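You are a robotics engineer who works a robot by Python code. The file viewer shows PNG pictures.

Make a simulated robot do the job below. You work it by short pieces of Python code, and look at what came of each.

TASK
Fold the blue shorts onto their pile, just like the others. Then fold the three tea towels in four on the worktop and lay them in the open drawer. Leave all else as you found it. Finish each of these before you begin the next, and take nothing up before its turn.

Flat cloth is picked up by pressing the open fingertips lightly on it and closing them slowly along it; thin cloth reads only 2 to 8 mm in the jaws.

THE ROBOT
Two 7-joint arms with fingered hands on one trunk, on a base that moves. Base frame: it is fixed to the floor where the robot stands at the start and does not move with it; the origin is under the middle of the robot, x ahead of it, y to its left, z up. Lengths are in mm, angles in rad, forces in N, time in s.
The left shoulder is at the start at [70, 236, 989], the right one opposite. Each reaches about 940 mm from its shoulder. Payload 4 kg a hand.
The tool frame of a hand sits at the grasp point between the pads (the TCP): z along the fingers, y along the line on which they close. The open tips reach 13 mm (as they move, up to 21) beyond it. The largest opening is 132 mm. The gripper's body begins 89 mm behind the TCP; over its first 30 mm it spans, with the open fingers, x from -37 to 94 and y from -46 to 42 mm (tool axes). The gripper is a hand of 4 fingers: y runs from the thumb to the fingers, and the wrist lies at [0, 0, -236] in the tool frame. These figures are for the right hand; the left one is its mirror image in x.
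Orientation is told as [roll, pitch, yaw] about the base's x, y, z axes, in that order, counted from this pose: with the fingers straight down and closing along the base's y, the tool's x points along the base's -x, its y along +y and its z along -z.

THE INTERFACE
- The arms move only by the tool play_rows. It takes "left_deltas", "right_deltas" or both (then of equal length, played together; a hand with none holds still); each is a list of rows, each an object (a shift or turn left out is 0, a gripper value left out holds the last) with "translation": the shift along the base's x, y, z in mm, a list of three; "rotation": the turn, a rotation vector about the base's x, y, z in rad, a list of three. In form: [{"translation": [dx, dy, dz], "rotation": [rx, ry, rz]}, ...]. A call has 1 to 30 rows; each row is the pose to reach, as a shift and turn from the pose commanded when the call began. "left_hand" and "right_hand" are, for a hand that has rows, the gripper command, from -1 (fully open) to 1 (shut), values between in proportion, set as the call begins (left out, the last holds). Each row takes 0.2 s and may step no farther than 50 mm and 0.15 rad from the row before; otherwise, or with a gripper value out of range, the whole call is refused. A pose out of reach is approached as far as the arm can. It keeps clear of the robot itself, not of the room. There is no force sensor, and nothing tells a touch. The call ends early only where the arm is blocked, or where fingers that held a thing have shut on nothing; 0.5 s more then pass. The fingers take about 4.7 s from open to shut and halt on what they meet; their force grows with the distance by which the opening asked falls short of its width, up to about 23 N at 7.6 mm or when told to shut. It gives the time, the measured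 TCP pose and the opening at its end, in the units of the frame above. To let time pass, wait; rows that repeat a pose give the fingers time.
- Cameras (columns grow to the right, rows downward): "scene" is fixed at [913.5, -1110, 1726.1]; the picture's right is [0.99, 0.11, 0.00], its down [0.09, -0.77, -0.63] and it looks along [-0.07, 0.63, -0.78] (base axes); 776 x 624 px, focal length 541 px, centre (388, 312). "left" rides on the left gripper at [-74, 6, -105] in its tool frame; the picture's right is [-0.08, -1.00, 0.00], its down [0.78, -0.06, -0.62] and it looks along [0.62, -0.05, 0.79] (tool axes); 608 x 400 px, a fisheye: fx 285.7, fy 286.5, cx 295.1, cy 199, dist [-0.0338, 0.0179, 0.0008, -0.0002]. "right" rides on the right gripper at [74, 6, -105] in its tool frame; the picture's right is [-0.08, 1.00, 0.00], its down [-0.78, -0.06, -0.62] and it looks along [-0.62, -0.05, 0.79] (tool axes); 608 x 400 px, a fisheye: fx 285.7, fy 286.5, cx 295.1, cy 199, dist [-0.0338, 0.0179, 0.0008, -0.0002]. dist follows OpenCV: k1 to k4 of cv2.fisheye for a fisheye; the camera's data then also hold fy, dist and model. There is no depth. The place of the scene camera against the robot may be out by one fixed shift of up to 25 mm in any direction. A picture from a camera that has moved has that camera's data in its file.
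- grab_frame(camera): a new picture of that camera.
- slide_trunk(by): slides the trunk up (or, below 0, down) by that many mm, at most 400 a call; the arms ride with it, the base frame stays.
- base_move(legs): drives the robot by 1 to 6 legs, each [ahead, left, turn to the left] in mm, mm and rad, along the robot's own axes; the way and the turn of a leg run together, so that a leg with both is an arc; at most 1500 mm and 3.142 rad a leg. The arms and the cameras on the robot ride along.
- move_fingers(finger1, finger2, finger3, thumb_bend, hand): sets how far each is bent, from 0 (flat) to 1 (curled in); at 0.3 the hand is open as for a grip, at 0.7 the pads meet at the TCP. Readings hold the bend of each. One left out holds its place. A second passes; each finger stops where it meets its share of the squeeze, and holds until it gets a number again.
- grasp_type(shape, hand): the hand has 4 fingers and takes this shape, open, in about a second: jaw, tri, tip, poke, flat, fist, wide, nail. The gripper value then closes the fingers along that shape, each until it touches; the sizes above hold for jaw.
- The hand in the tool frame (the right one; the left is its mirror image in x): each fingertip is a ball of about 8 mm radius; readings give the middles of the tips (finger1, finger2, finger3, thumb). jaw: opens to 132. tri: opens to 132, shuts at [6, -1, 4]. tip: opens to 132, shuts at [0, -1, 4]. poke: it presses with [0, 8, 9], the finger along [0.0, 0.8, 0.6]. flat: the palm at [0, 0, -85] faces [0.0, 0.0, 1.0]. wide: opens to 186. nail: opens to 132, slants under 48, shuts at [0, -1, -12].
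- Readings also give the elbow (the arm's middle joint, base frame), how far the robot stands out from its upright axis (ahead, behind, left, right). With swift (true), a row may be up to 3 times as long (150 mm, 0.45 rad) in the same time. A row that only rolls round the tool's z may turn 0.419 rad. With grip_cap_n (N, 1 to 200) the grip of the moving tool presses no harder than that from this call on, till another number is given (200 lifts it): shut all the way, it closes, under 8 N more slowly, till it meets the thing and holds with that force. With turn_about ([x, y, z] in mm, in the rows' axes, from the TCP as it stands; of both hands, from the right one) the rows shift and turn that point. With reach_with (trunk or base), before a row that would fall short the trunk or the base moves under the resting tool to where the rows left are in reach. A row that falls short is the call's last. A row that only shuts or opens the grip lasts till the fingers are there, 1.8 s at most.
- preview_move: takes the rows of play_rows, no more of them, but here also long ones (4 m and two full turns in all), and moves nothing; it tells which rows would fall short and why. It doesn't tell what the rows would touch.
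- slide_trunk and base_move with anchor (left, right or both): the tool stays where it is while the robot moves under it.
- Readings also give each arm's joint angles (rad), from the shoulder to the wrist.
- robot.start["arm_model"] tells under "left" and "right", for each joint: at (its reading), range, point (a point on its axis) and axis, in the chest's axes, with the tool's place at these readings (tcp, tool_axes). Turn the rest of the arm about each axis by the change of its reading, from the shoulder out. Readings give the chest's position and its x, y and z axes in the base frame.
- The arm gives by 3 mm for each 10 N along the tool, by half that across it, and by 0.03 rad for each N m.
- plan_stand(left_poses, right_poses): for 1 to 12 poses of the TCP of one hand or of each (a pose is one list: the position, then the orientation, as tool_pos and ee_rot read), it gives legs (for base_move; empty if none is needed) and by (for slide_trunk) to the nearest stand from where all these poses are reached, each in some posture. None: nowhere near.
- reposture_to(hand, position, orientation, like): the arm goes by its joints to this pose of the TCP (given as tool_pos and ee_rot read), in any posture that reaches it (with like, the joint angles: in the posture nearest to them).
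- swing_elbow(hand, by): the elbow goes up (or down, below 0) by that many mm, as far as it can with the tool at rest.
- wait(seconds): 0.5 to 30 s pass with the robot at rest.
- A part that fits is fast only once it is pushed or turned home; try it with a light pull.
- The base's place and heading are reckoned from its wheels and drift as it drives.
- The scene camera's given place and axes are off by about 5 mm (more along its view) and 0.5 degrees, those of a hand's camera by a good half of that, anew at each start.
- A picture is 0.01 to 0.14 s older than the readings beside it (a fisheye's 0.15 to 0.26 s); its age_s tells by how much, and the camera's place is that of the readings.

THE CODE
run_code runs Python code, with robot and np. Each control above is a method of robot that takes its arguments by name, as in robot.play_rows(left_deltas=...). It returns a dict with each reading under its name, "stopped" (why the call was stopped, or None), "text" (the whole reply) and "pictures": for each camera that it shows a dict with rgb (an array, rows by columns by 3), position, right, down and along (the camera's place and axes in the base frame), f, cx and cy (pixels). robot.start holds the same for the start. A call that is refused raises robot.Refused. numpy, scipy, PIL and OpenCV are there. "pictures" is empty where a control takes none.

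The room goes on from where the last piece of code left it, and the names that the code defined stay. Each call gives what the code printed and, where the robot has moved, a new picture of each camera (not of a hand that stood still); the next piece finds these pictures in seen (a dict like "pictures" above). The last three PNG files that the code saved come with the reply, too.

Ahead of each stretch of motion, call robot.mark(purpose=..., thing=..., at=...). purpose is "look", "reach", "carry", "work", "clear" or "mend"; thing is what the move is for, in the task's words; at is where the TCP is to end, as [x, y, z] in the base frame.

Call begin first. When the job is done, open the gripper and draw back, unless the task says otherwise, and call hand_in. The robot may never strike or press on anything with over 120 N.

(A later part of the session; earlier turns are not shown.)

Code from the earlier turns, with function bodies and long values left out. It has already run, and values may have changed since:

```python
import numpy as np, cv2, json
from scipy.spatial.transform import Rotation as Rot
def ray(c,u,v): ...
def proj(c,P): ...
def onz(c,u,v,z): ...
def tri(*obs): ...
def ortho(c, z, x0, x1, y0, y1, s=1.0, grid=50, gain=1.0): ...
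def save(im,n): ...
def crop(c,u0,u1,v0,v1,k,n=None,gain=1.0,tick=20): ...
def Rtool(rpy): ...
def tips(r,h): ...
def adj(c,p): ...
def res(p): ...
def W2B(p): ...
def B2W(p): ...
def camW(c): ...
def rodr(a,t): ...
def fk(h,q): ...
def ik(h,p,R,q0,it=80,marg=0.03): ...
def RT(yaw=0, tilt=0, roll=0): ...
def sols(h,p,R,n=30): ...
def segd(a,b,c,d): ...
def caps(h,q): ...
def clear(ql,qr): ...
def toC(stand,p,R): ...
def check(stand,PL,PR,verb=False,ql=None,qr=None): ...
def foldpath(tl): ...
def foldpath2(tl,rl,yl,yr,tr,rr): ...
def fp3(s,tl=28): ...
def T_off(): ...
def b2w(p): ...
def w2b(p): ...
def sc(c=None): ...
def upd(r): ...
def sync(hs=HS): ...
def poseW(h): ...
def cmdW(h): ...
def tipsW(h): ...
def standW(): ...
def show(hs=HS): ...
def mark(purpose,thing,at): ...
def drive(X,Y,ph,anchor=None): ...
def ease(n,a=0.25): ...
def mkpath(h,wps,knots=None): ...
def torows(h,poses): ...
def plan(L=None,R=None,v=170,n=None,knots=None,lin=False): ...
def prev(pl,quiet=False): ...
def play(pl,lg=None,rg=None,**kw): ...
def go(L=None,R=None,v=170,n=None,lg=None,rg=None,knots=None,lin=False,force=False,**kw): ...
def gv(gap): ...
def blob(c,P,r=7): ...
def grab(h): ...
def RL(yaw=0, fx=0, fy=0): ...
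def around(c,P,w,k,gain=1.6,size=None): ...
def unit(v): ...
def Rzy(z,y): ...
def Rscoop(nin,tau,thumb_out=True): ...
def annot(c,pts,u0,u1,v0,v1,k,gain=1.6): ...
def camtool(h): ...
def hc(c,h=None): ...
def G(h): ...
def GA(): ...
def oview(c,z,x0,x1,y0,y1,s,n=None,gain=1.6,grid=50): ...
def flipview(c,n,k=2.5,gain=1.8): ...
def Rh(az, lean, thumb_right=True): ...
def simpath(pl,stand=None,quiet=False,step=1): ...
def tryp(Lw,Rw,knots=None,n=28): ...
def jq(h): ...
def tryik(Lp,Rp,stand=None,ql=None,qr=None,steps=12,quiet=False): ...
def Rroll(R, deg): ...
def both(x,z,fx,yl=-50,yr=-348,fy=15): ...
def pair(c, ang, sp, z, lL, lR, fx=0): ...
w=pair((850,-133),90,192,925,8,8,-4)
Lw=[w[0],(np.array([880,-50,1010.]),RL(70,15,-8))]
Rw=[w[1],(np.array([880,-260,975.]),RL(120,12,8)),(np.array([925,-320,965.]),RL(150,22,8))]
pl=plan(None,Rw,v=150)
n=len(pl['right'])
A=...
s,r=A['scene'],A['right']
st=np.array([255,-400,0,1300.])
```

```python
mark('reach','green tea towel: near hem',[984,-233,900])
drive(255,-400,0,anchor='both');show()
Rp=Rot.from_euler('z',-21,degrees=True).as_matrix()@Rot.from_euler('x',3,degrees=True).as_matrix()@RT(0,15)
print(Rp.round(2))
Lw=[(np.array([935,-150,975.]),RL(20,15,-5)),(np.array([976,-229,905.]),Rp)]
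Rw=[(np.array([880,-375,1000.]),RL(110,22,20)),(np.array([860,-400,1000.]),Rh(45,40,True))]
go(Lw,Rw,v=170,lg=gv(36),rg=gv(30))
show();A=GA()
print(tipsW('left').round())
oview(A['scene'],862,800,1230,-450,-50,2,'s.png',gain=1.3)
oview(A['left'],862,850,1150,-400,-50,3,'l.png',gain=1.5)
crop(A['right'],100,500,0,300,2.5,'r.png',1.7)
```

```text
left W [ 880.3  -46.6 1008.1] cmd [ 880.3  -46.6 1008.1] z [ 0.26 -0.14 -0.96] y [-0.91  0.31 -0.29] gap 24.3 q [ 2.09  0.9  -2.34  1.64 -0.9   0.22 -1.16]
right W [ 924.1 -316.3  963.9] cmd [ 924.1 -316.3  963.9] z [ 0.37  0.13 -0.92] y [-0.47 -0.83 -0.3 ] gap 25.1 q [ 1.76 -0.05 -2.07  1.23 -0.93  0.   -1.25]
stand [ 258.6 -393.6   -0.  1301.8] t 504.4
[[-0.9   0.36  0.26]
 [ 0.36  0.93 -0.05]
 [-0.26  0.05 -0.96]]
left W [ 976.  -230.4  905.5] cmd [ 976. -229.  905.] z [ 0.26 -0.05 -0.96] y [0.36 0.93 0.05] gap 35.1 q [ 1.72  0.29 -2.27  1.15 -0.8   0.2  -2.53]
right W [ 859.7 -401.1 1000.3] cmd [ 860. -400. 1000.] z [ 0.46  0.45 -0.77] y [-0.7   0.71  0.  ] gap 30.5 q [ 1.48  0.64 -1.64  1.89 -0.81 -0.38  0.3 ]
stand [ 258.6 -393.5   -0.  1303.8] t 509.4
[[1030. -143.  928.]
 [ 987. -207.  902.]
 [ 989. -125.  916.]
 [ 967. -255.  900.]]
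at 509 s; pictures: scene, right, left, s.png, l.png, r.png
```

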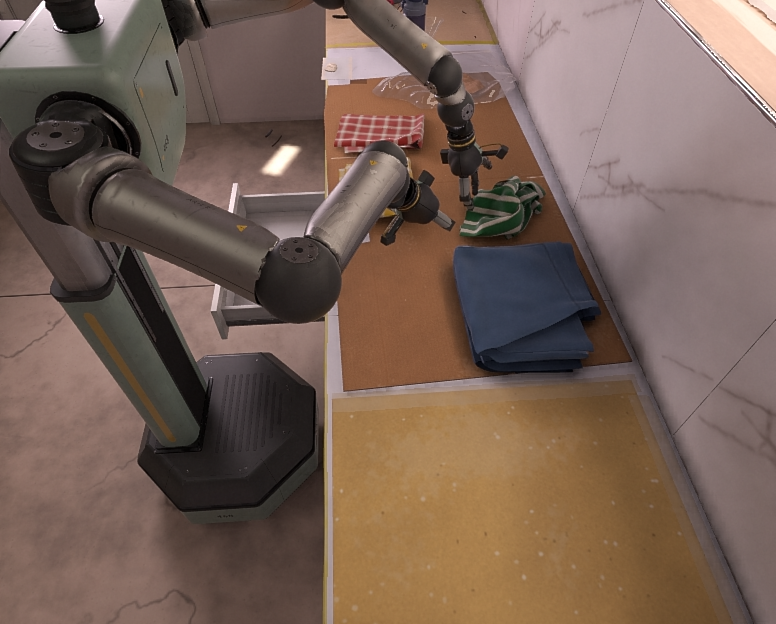

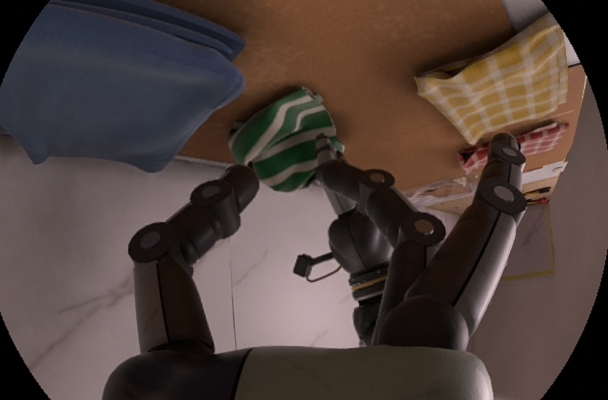

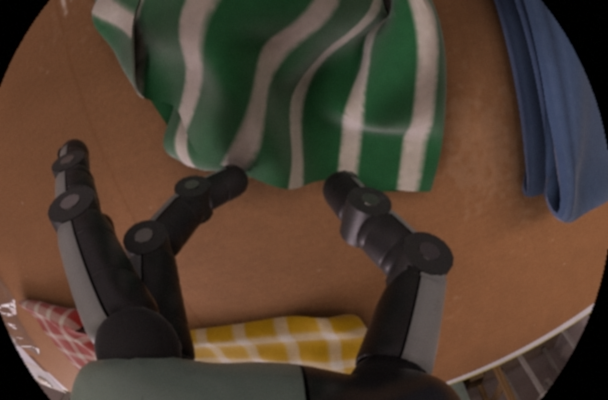

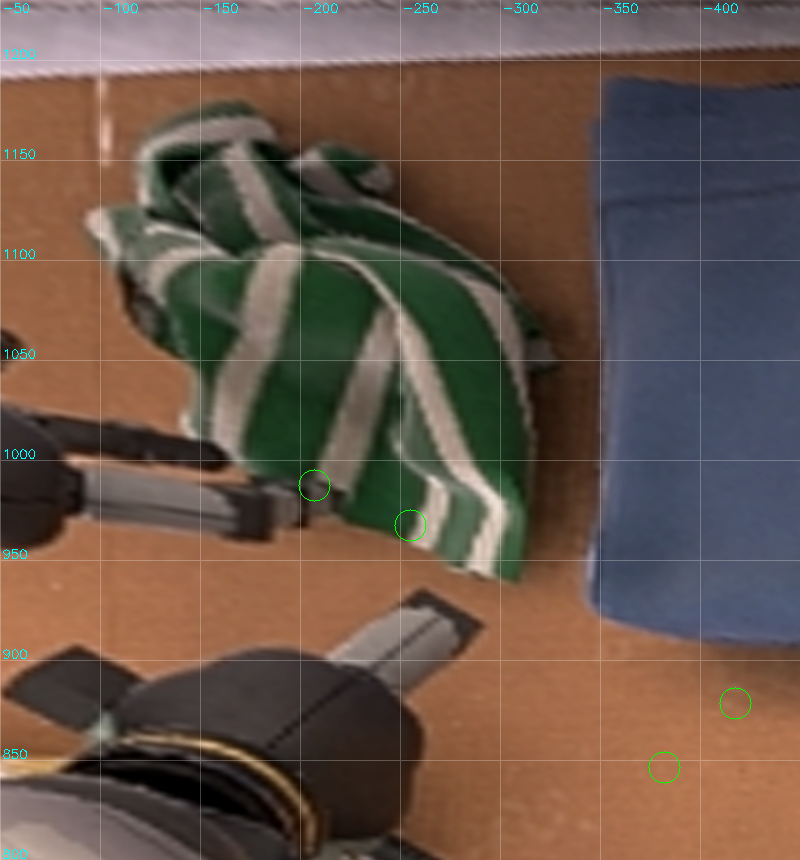

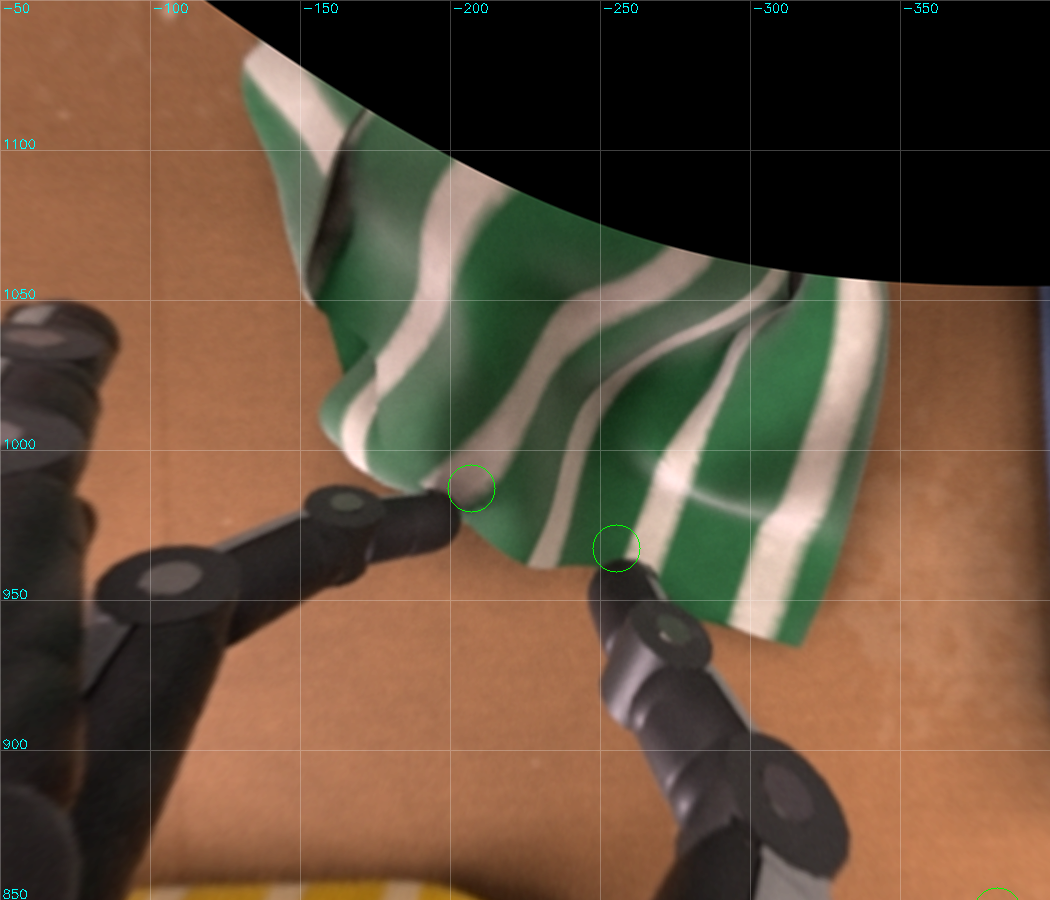

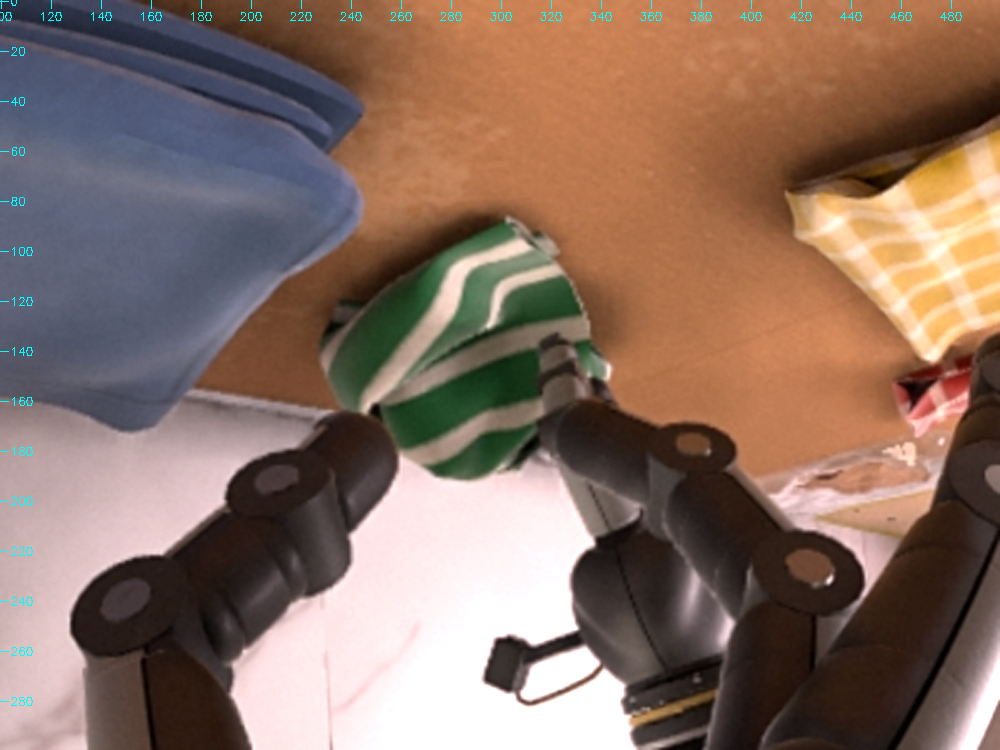

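```python
p=np.array([986,-230,868.])
mark('reach','green tea towel: near hem',p)
go([p+[-2,1,14],p],None,n=5)
print(poseW('left')[0].round(1))
go([p],None,n=8,lg=1)
show(['left']);c=G('left');print(tipsW('left').round())
crop(c,130,450,40,280,3,'l.png',1.7)
```

```text
[ 986.5 -232.3  871.6]
left W [ 986.3 -233.1  870.5] cmd [ 986. -230.  868.] z [ 0.26 -0.05 -0.96] y [0.36 0.93 0.05] gap 4.6 q [ 1.64  0.23 -2.29  1.03 -0.76  0.22 -2.55]
stand [ 258.6 -393.5   -0.  1303.9] t 514.3
[[1037. -169.  877.]
 [ 989. -230.  867.]
 [ 995. -152.  864.]
 [ 982. -245.  866.]]
at 514 s; pictures: scene, left, l.png
```

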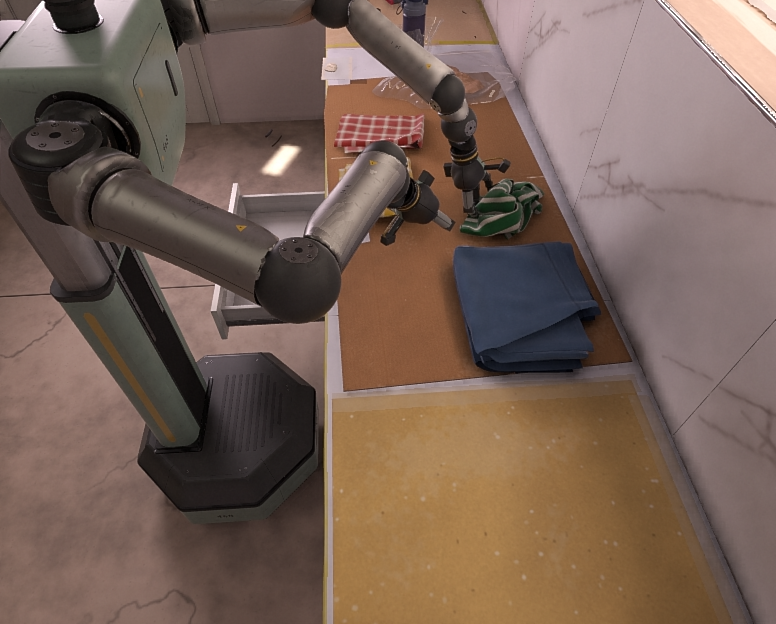

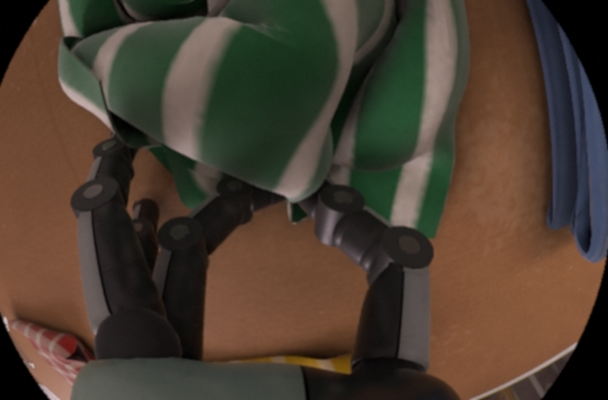

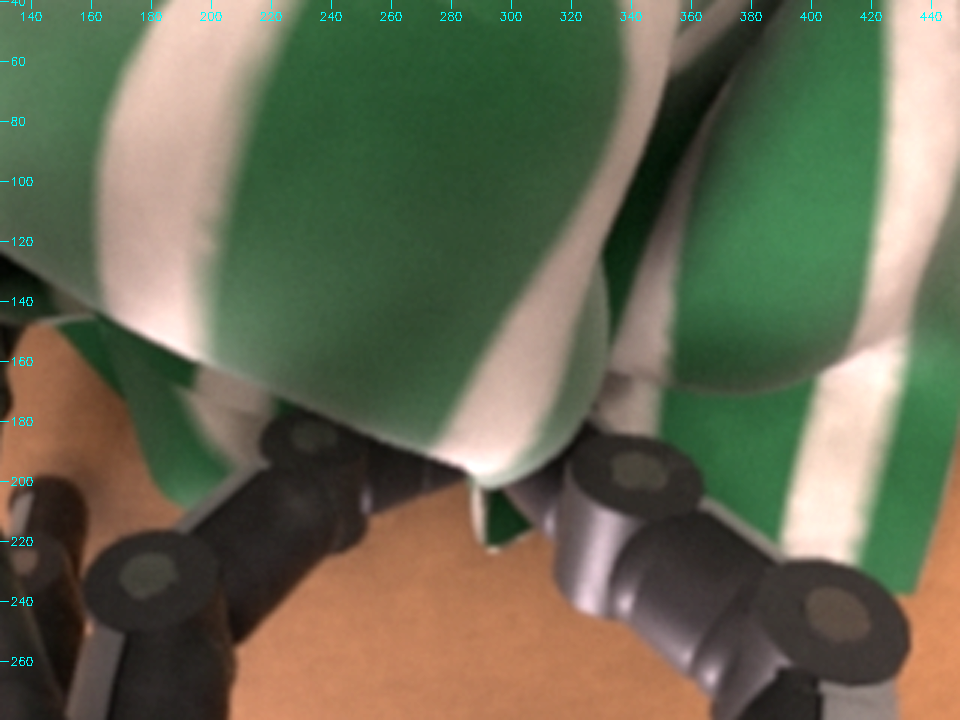

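```python
mark('work','green tea towel: draw its corner out',[955,-165,1020])
Rq=Rot.from_euler('z',-21,degrees=True).as_matrix()@Rot.from_euler('x',-8,degrees=True).as_matrix()@RT(0,25)
go([(np.array([985,-228,905.]),Rp),(np.array([955,-165,1020.]),Rq)],None,v=130)
show(['left']);A=GA()
crop(A['scene'],430,560,130,260,8,'s.png',1.5,tick=10)
crop(A['left'],100,500,0,330,2.5,'l.png',1.7)
crop(A['right'],180,440,60,290,4,'r.png',1.8)
```

```text
left W [ 955.3 -166.1 1020.1] cmd [ 955. -165. 1020.] z [ 0.35 -0.27 -0.9 ] y [ 0.36  0.92 -0.14] gap 4.1 q [ 1.94  0.7  -2.2   1.5  -0.74  0.22 -2.59]
stand [ 258.6 -393.5   -0.  1303.6] t 516.4
at 518 s; pictures: scene, left, s.png, l.png, r.png
```

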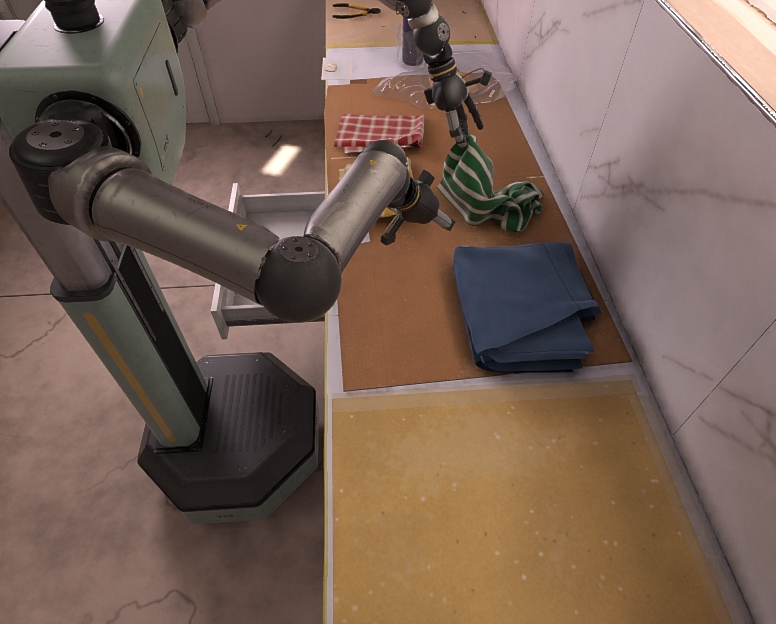

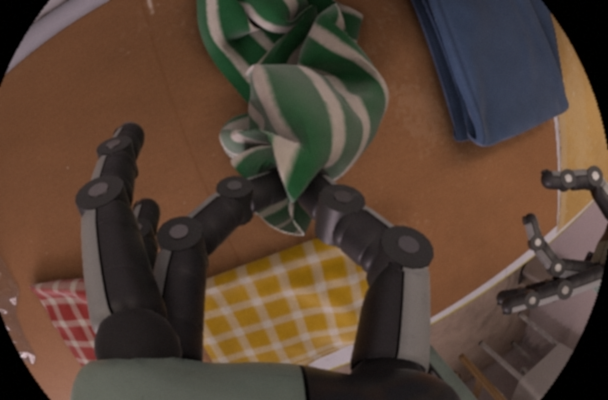

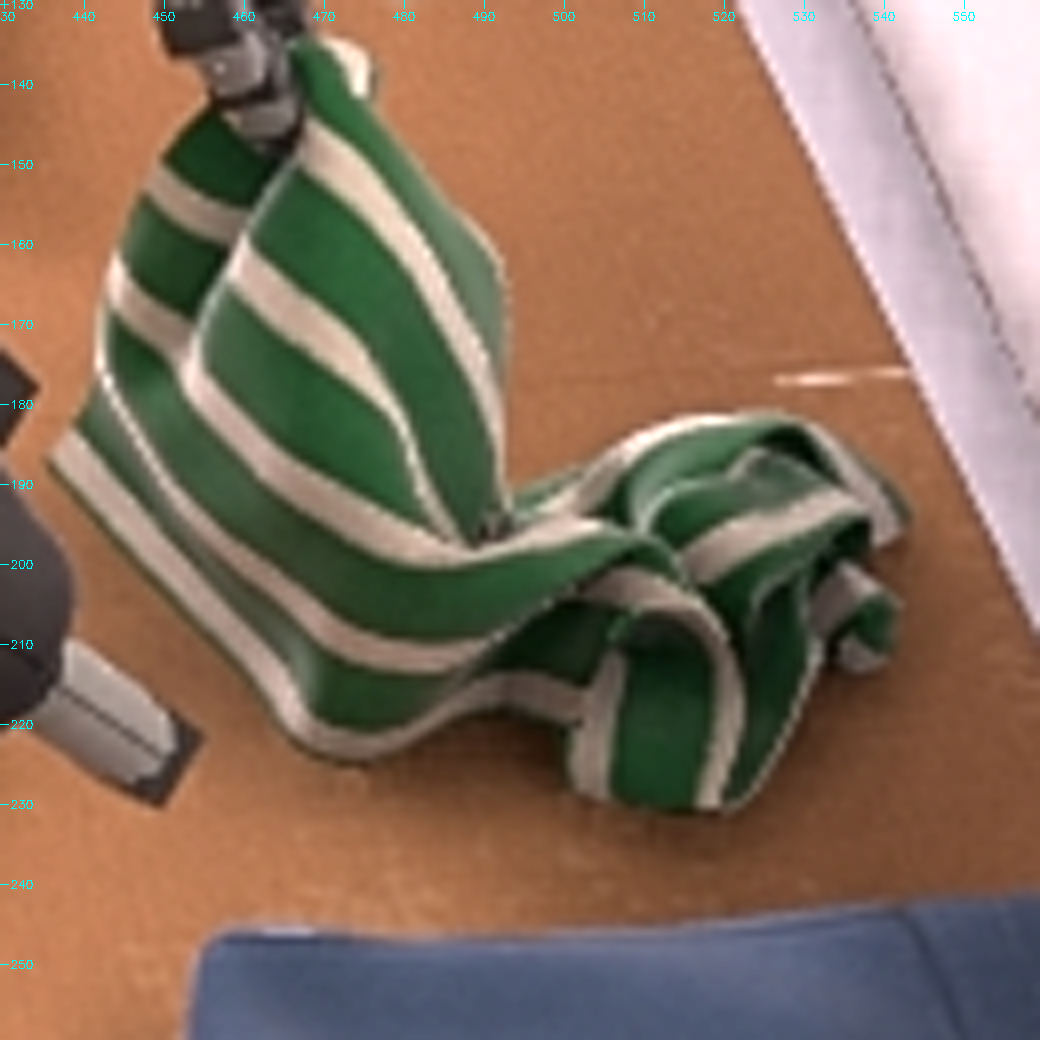

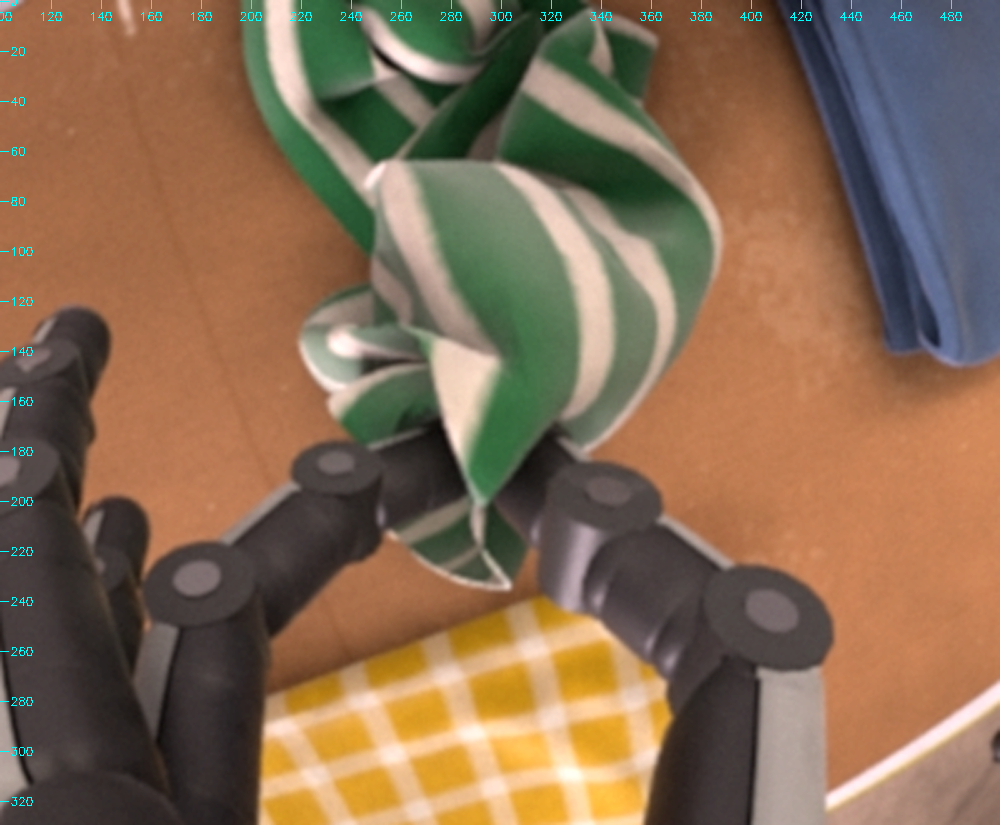

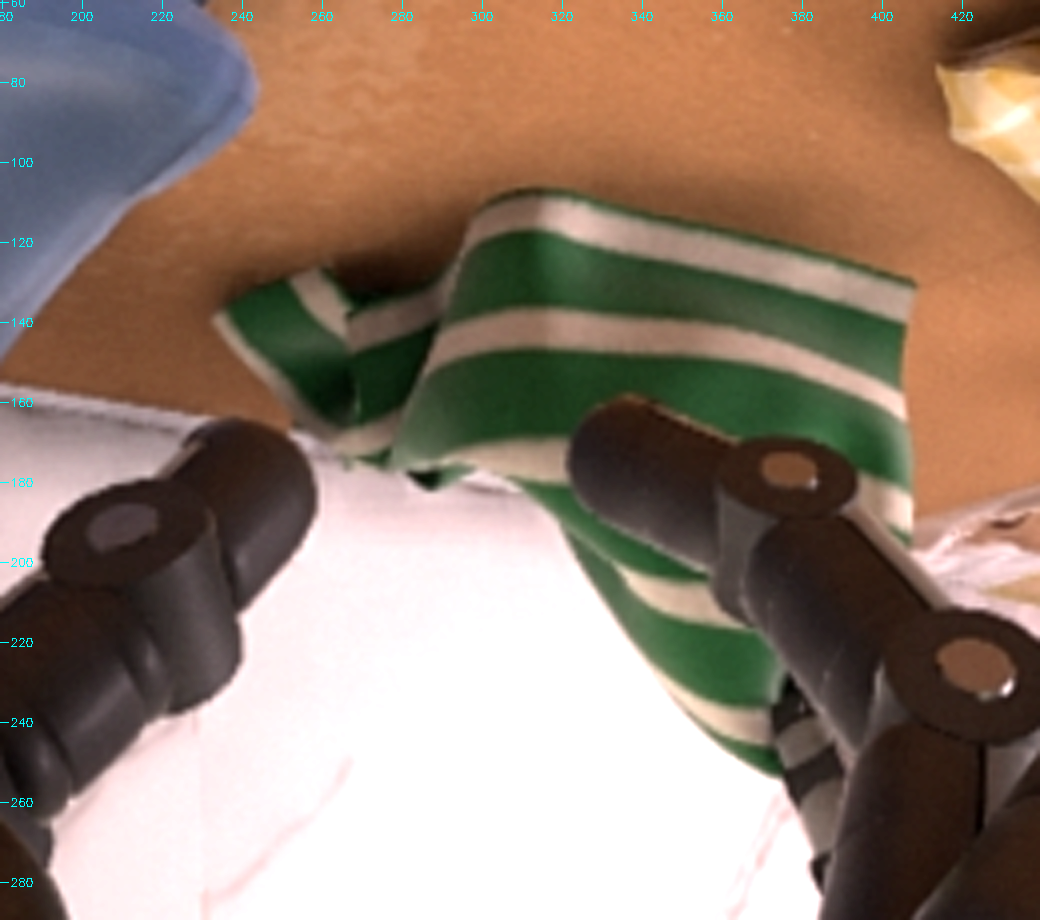

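```python
s,r=A['scene'],A['right']
for nm,a,b in[('corner',(435.5,187),(408,131)),('stripe1 end',(437.5,184.5),(407,136)),('stripe2 end',(442,174),(405.5,161)),('stripe3 end',(443.5,165),(407,188)),('side edge',(470,224.5),(316,107))]:
    print(nm,tri((s,*a),(r,*b)))
print(tipsW('left').round())
P,_=tri((s,435.5,187),(r,408,131));print(proj(A['left'],P))
```

```text
corner (array([ 902.3, -148.8,  879.6]), [0.7, 0.7])
stripe1 end (array([ 907.4, -144.6,  884. ]), [0.4, 0.4])
stripe2 end (array([ 915., -149.,  919.]), [0.1, 0.1])
stripe3 end (array([ 912.2, -166.2,  958.6]), [1.5, 1.5])
side edge (array([ 974. , -255.8,  850.2]), [3.0, 3.0])
[[1004. -103. 1016.]
 [ 959. -164. 1016.]
 [ 964.  -89.  996.]
 [ 952. -179. 1019.]]
[264.06055612 217.00067946]
at 518 s; pictures: none, as the robot has not moved
```

```python
mark('reach','green tea towel: first corner',[790,-370,965])
Lw=[(np.array([950,-235,1040.]),RL(0,22,-18)),(np.array([922,-285,1048.]),RL(20,18,-25))]
Rw=[(np.array([785,-375,965.]),Rh(22,45,True))]
tryik([Lw[-1]]*2,[Rw[-1],(np.array([880,-305,925.]),Rh(22,50,True))])
go(Lw,Rw,v=130)
show();A=GA()
crop(A['scene'],410,560,140,280,7,'s.png',1.5,tick=10)
crop(A['left'],100,500,0,330,2.5,'l.png',1.7)
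crop(A['right'],160,440,60,330,3.6,'r.png',1.8)
```

```text
[np.float64(0.0), np.float64(0.0)] clr 124 [ 1.82  0.65 -1.92  1.58 -0.83  0.17 -1.7 ] [ 1.35  0.44 -1.67  2.08 -1.09 -0.99  0.99]
[np.float64(0.0), np.float64(0.2)] clr 59 [ 1.82  0.65 -1.92  1.58 -0.83  0.17 -1.7 ] [ 1.32  0.27 -1.79  1.66 -0.56 -0.91  0.55]
left W [ 922.1 -285.7 1048.6] cmd [ 922. -285. 1048.] z [ 0.31 -0.41 -0.86] y [-0.33  0.8  -0.5 ] gap 4.1 q [ 1.82  0.67 -1.9   1.61 -0.84  0.15 -1.69]
right W [ 785.4 -375.8  965. ] cmd [ 785. -375.  965.] z [ 0.65  0.26 -0.71] y [-0.37  0.93 -0.  ] gap 30.5 q [ 1.37  0.42 -1.67  2.09 -1.13 -0.98  1.05]
stand [ 258.6 -393.5   -0.  1301.2] t 521.3
at 522 s; pictures: scene, right, left, s.png, l.png, r.png
```

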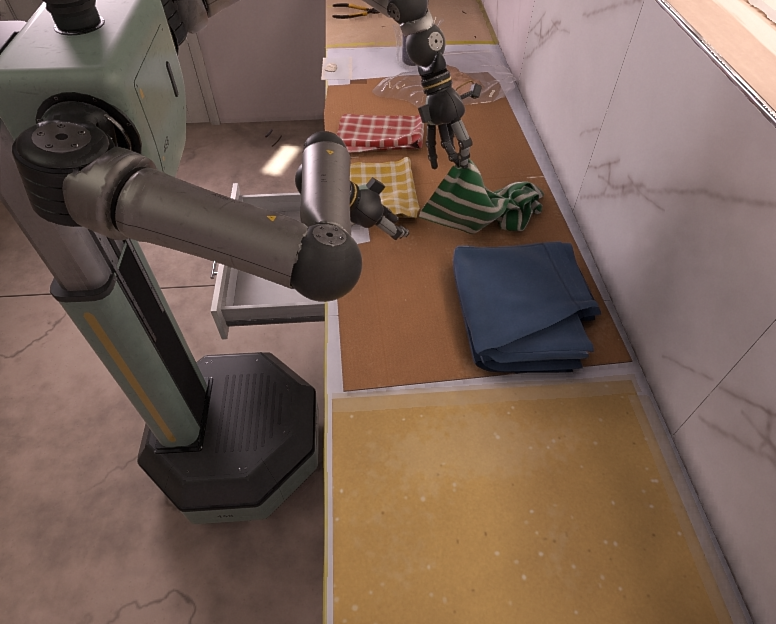

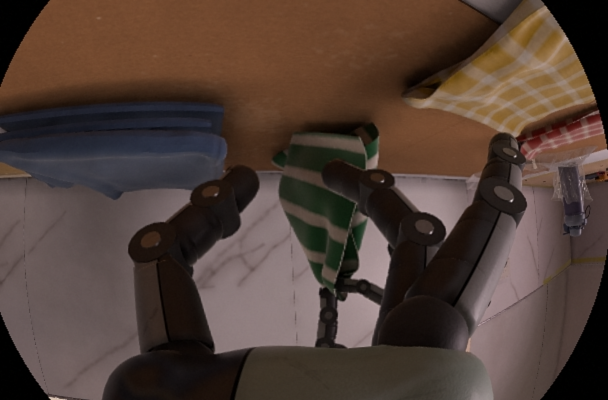

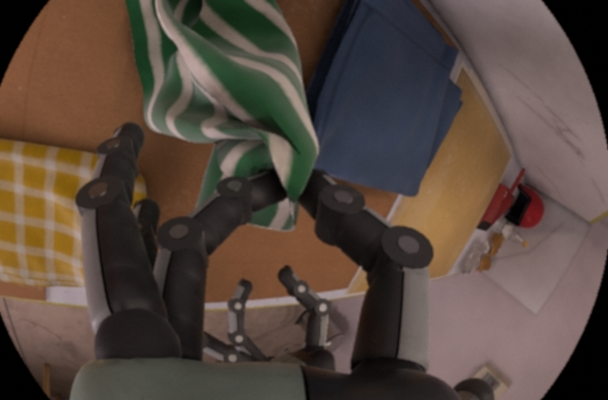

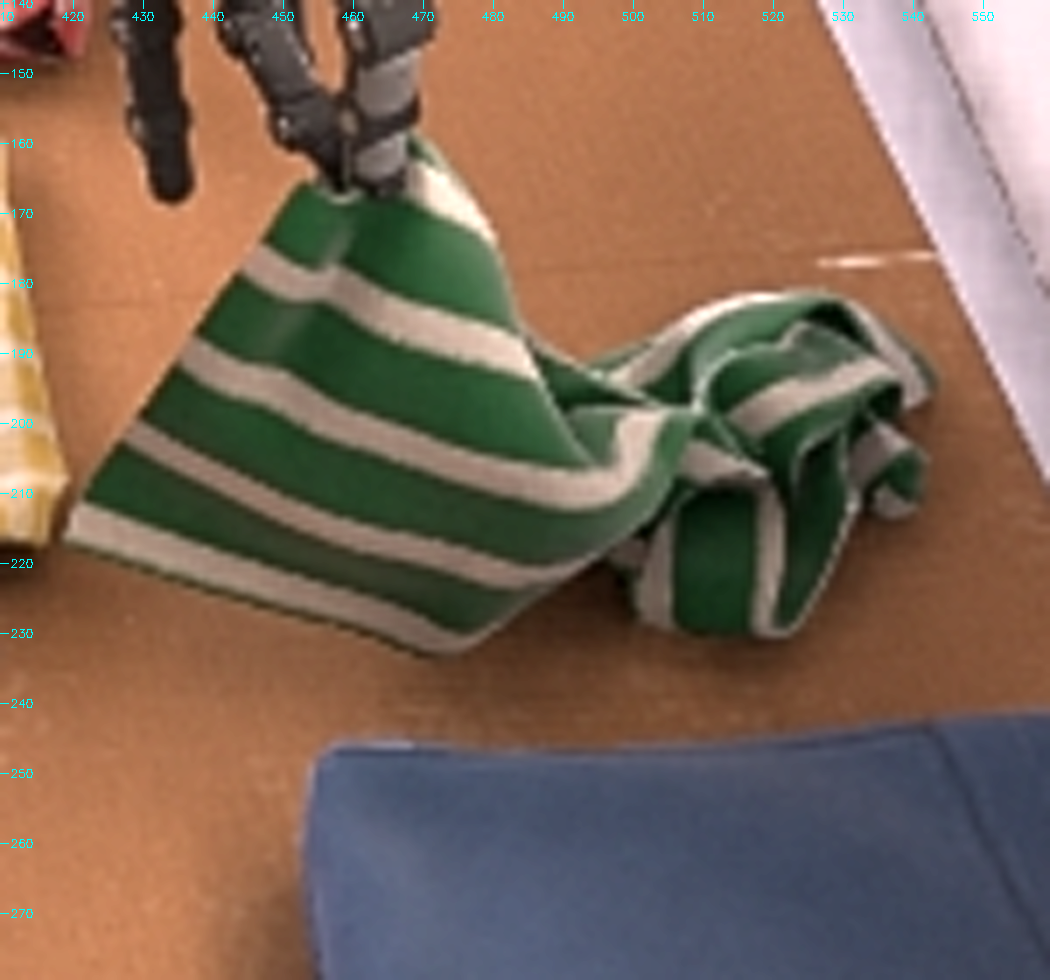

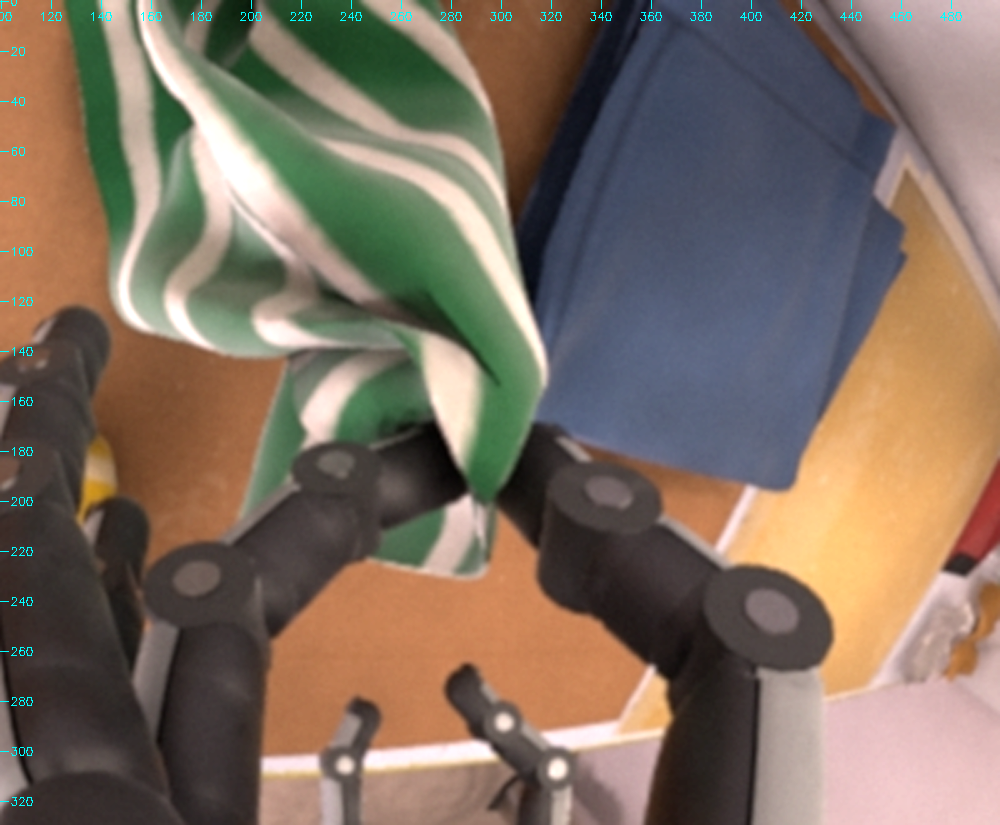

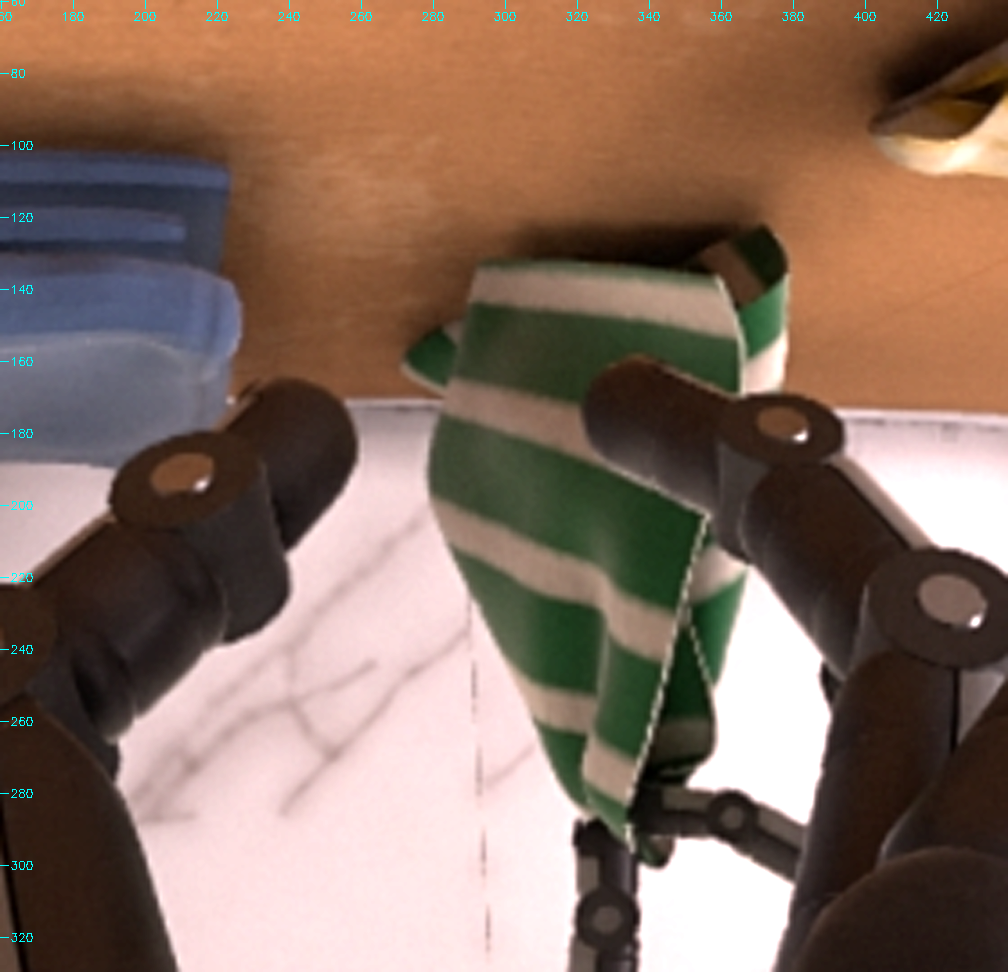

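```python
s,r,l=A['scene'],A['right'],A['left']
Q={}
for nm,a,b in[('corner',(419,217),(359,135)),('stripe1 top',(421.5,211.5),(365,153)),('stripe3',(436.5,190),(349.5,236)),('stripe4',(445,177),(338,275)),('side edge',(472,233),(293,133))]:
    Q[nm]=tri((s,*a),(r,*b));print(nm,Q[nm],np.round(proj(l,Q[nm][0])))
print(tri((s,436.5,190),(l,275,229)))
```

```text
corner (array([ 842.7, -297.3,  913.8]), [0.3, 0.3]) [194. 204.]
stripe1 top (array([ 848.3, -290.8,  925.9]), [1.1, 1.1]) [192. 204.]
stripe3 (array([ 876.5, -296.8,  991.1]), [2.5, 2.5]) [230. 215.]
stripe4 (array([ 891.9, -301.4, 1026.8]), [1.6, 1.6]) [266. 225.]
side edge (array([ 968.3, -308.8,  867.1]), [0.2, 0.2]) [234.  75.]
(array([ 875.8, -324. , 1008.1]), [3.1, 3.1])
at 522 s; pictures: none, as the robot has not moved
```

```python
Rp=Rroll(Rh(3,60,True),8)
if Rp[2,1]<0: Rp=Rroll(Rh(3,60,True),-8)
print(Rp.round(2))
pin=np.array([865,-296,924.]);q=pin-Rp[:,2]*4
pre=q-np.array([42,1,-14])
print(tryp(None,[(pre,Rp),(q,Rp)],None,10))
mark('reach','green tea towel: first corner',q)
go(None,[(np.array([795,-325,950.]),Rh(10,54,True)),(pre,Rp)],n=8)
show(['right']);A1=A;A=GA();print(tipsW('right').round())
crop(A['scene'],380,500,150,260,8,'s.png',1.5,tick=10)
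save(annot(A['right'],[pin,Q['corner'][0]],180,420,80,340,4,1.8),'r.png')
```

```text
[[-0.5   0.02  0.86]
 [ 0.11  0.99  0.05]
 [-0.86  0.12 -0.5 ]]
n 10 every row is in reach
True
right W [ 819.9 -297.6  940.2] cmd [ 819.5 -297.2  940. ] z [ 0.87  0.05 -0.5 ] y [0.02 0.99 0.12] gap 30.5 q [ 1.54 -0.26 -2.12  1.62 -1.48 -1.05  2.23]
stand [ 258.6 -393.5   -0.  1301. ] t 523.9
[[ 800. -195.  939.]
 [ 825. -275.  941.]
 [ 822. -198.  978.]
 [ 822. -322.  936.]]
at 524 s; pictures: scene, right, s.png, r.png
```

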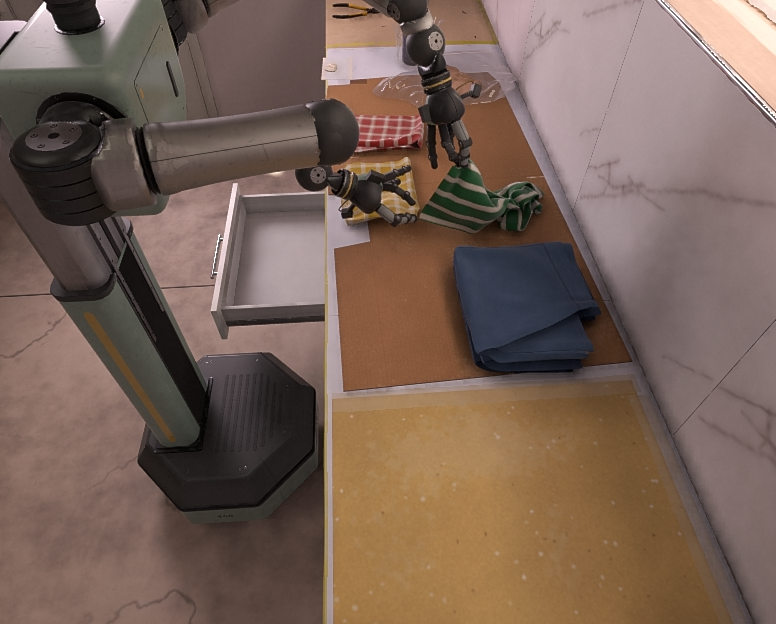

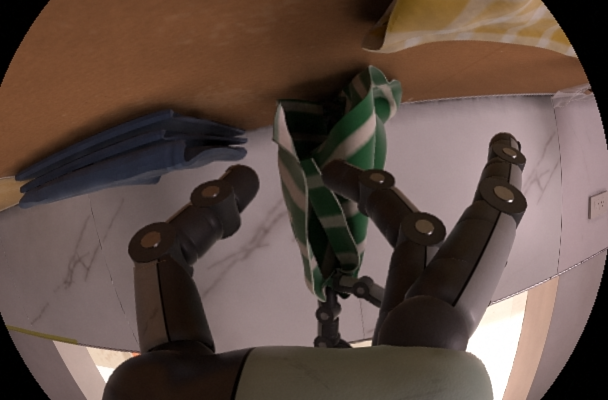

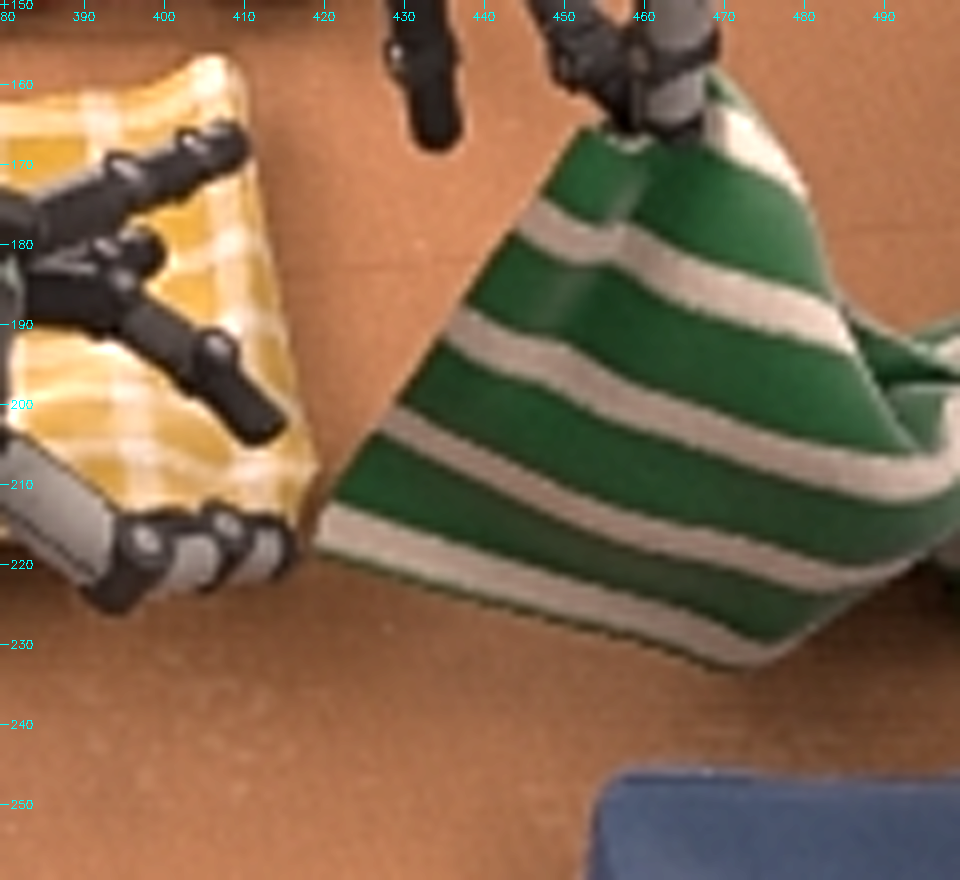

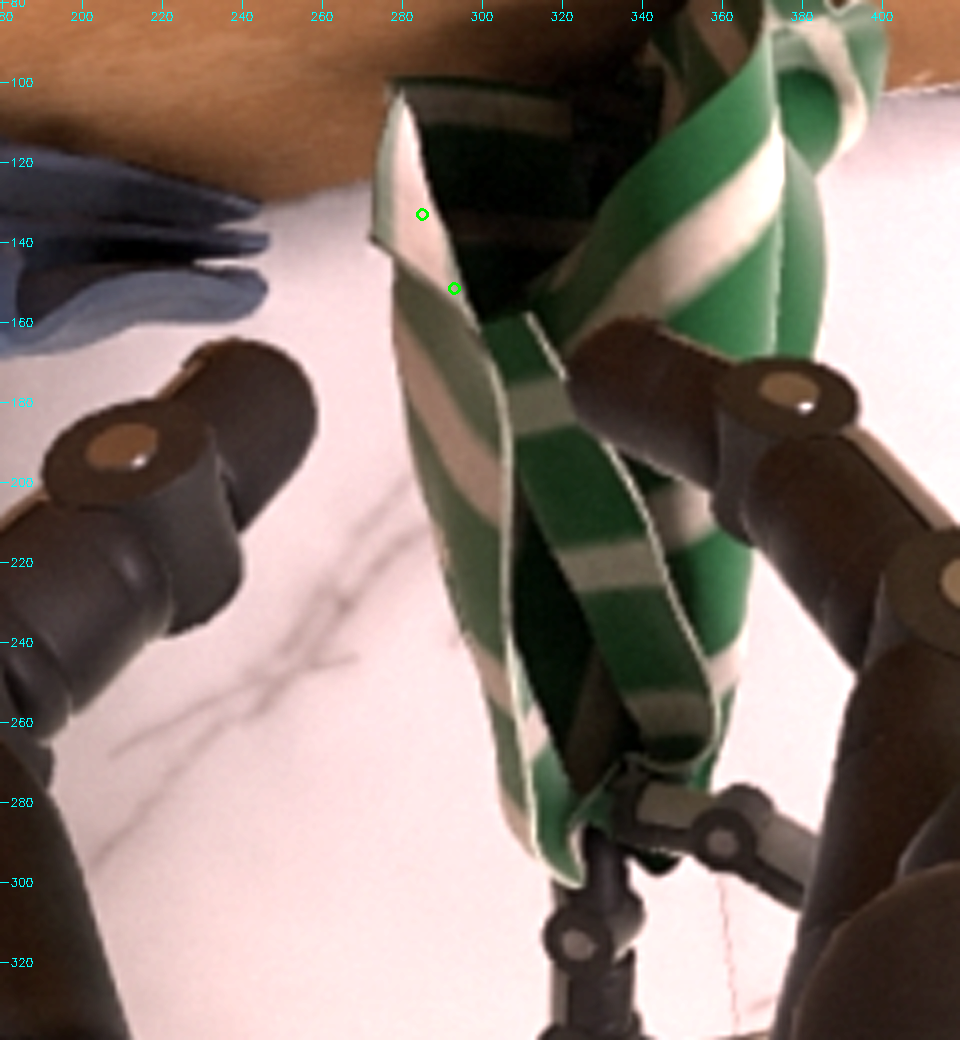

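```python
r1,r=A1['right'],A['right'];s=A['scene']
print(tri((r1,359,135),(r,272,139)),tri((s,419,217),(r,272,139)))
print('st1top',tri((r1,365,153),(r,296,157)),tri((s,421.5,211.5),(r,296,157)))
print('st2',tri((s,428.5,201),(r,306,200)))
print('corner2',tri((r,312,158),(r1,376,180)))
o,d=ray(r,312,158);print([(o+d*t).round() for t in(180,220,260,300)])
```

```text
(array([ 833.5, -303.7,  916.9]), [0.5, 0.5]) (array([ 841.6, -303.6,  917.2]), [1.9, 1.9])
st1top (array([ 842.9, -293.8,  928.2]), [0.3, 0.3]) (array([ 848.1, -294.2,  927.7]), [0.2, 0.2])
st2 (array([ 862.6, -293.4,  955.4]), [0.4, 0.4])
corner2 (array([ 851.1, -282.5,  939.2]), [9.6, 9.6])
[array([ 866., -285.,  930.]), array([ 906., -285.,  930.]), array([ 946., -285.,  930.]), array([ 986., -284.,  930.])]
at 524 s; pictures: none, as the robot has not moved
```

```python
pin=np.array([861,-298,927.]);q=pin-Rp[:,2]*4
go(None,[(q,Rp)],n=4)
c0=G('right')
go(None,[q],n=7,rg=1)
show(['right']);A=GA()
crop(c0,200,400,90,290,4,'r0.png',1.8);crop(A['right'],200,400,90,290,4,'r1.png',1.8)
crop(A['scene'],380,500,150,260,8,'s.png',1.5,tick=10)
```

```text
right W [ 857.7 -299.1  928.8] cmd [ 857.5 -298.2  929. ] z [ 0.87  0.04 -0.5 ] y [0.02 0.99 0.12] gap 0.0 q [ 1.52 -0.2  -2.12  1.53 -1.24 -1.07  1.95]
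stand [ 258.6 -393.5   -0.  1302.4] t 529.1
at 529 s; pictures: scene, right, r0.png, r1.png, s.png
```

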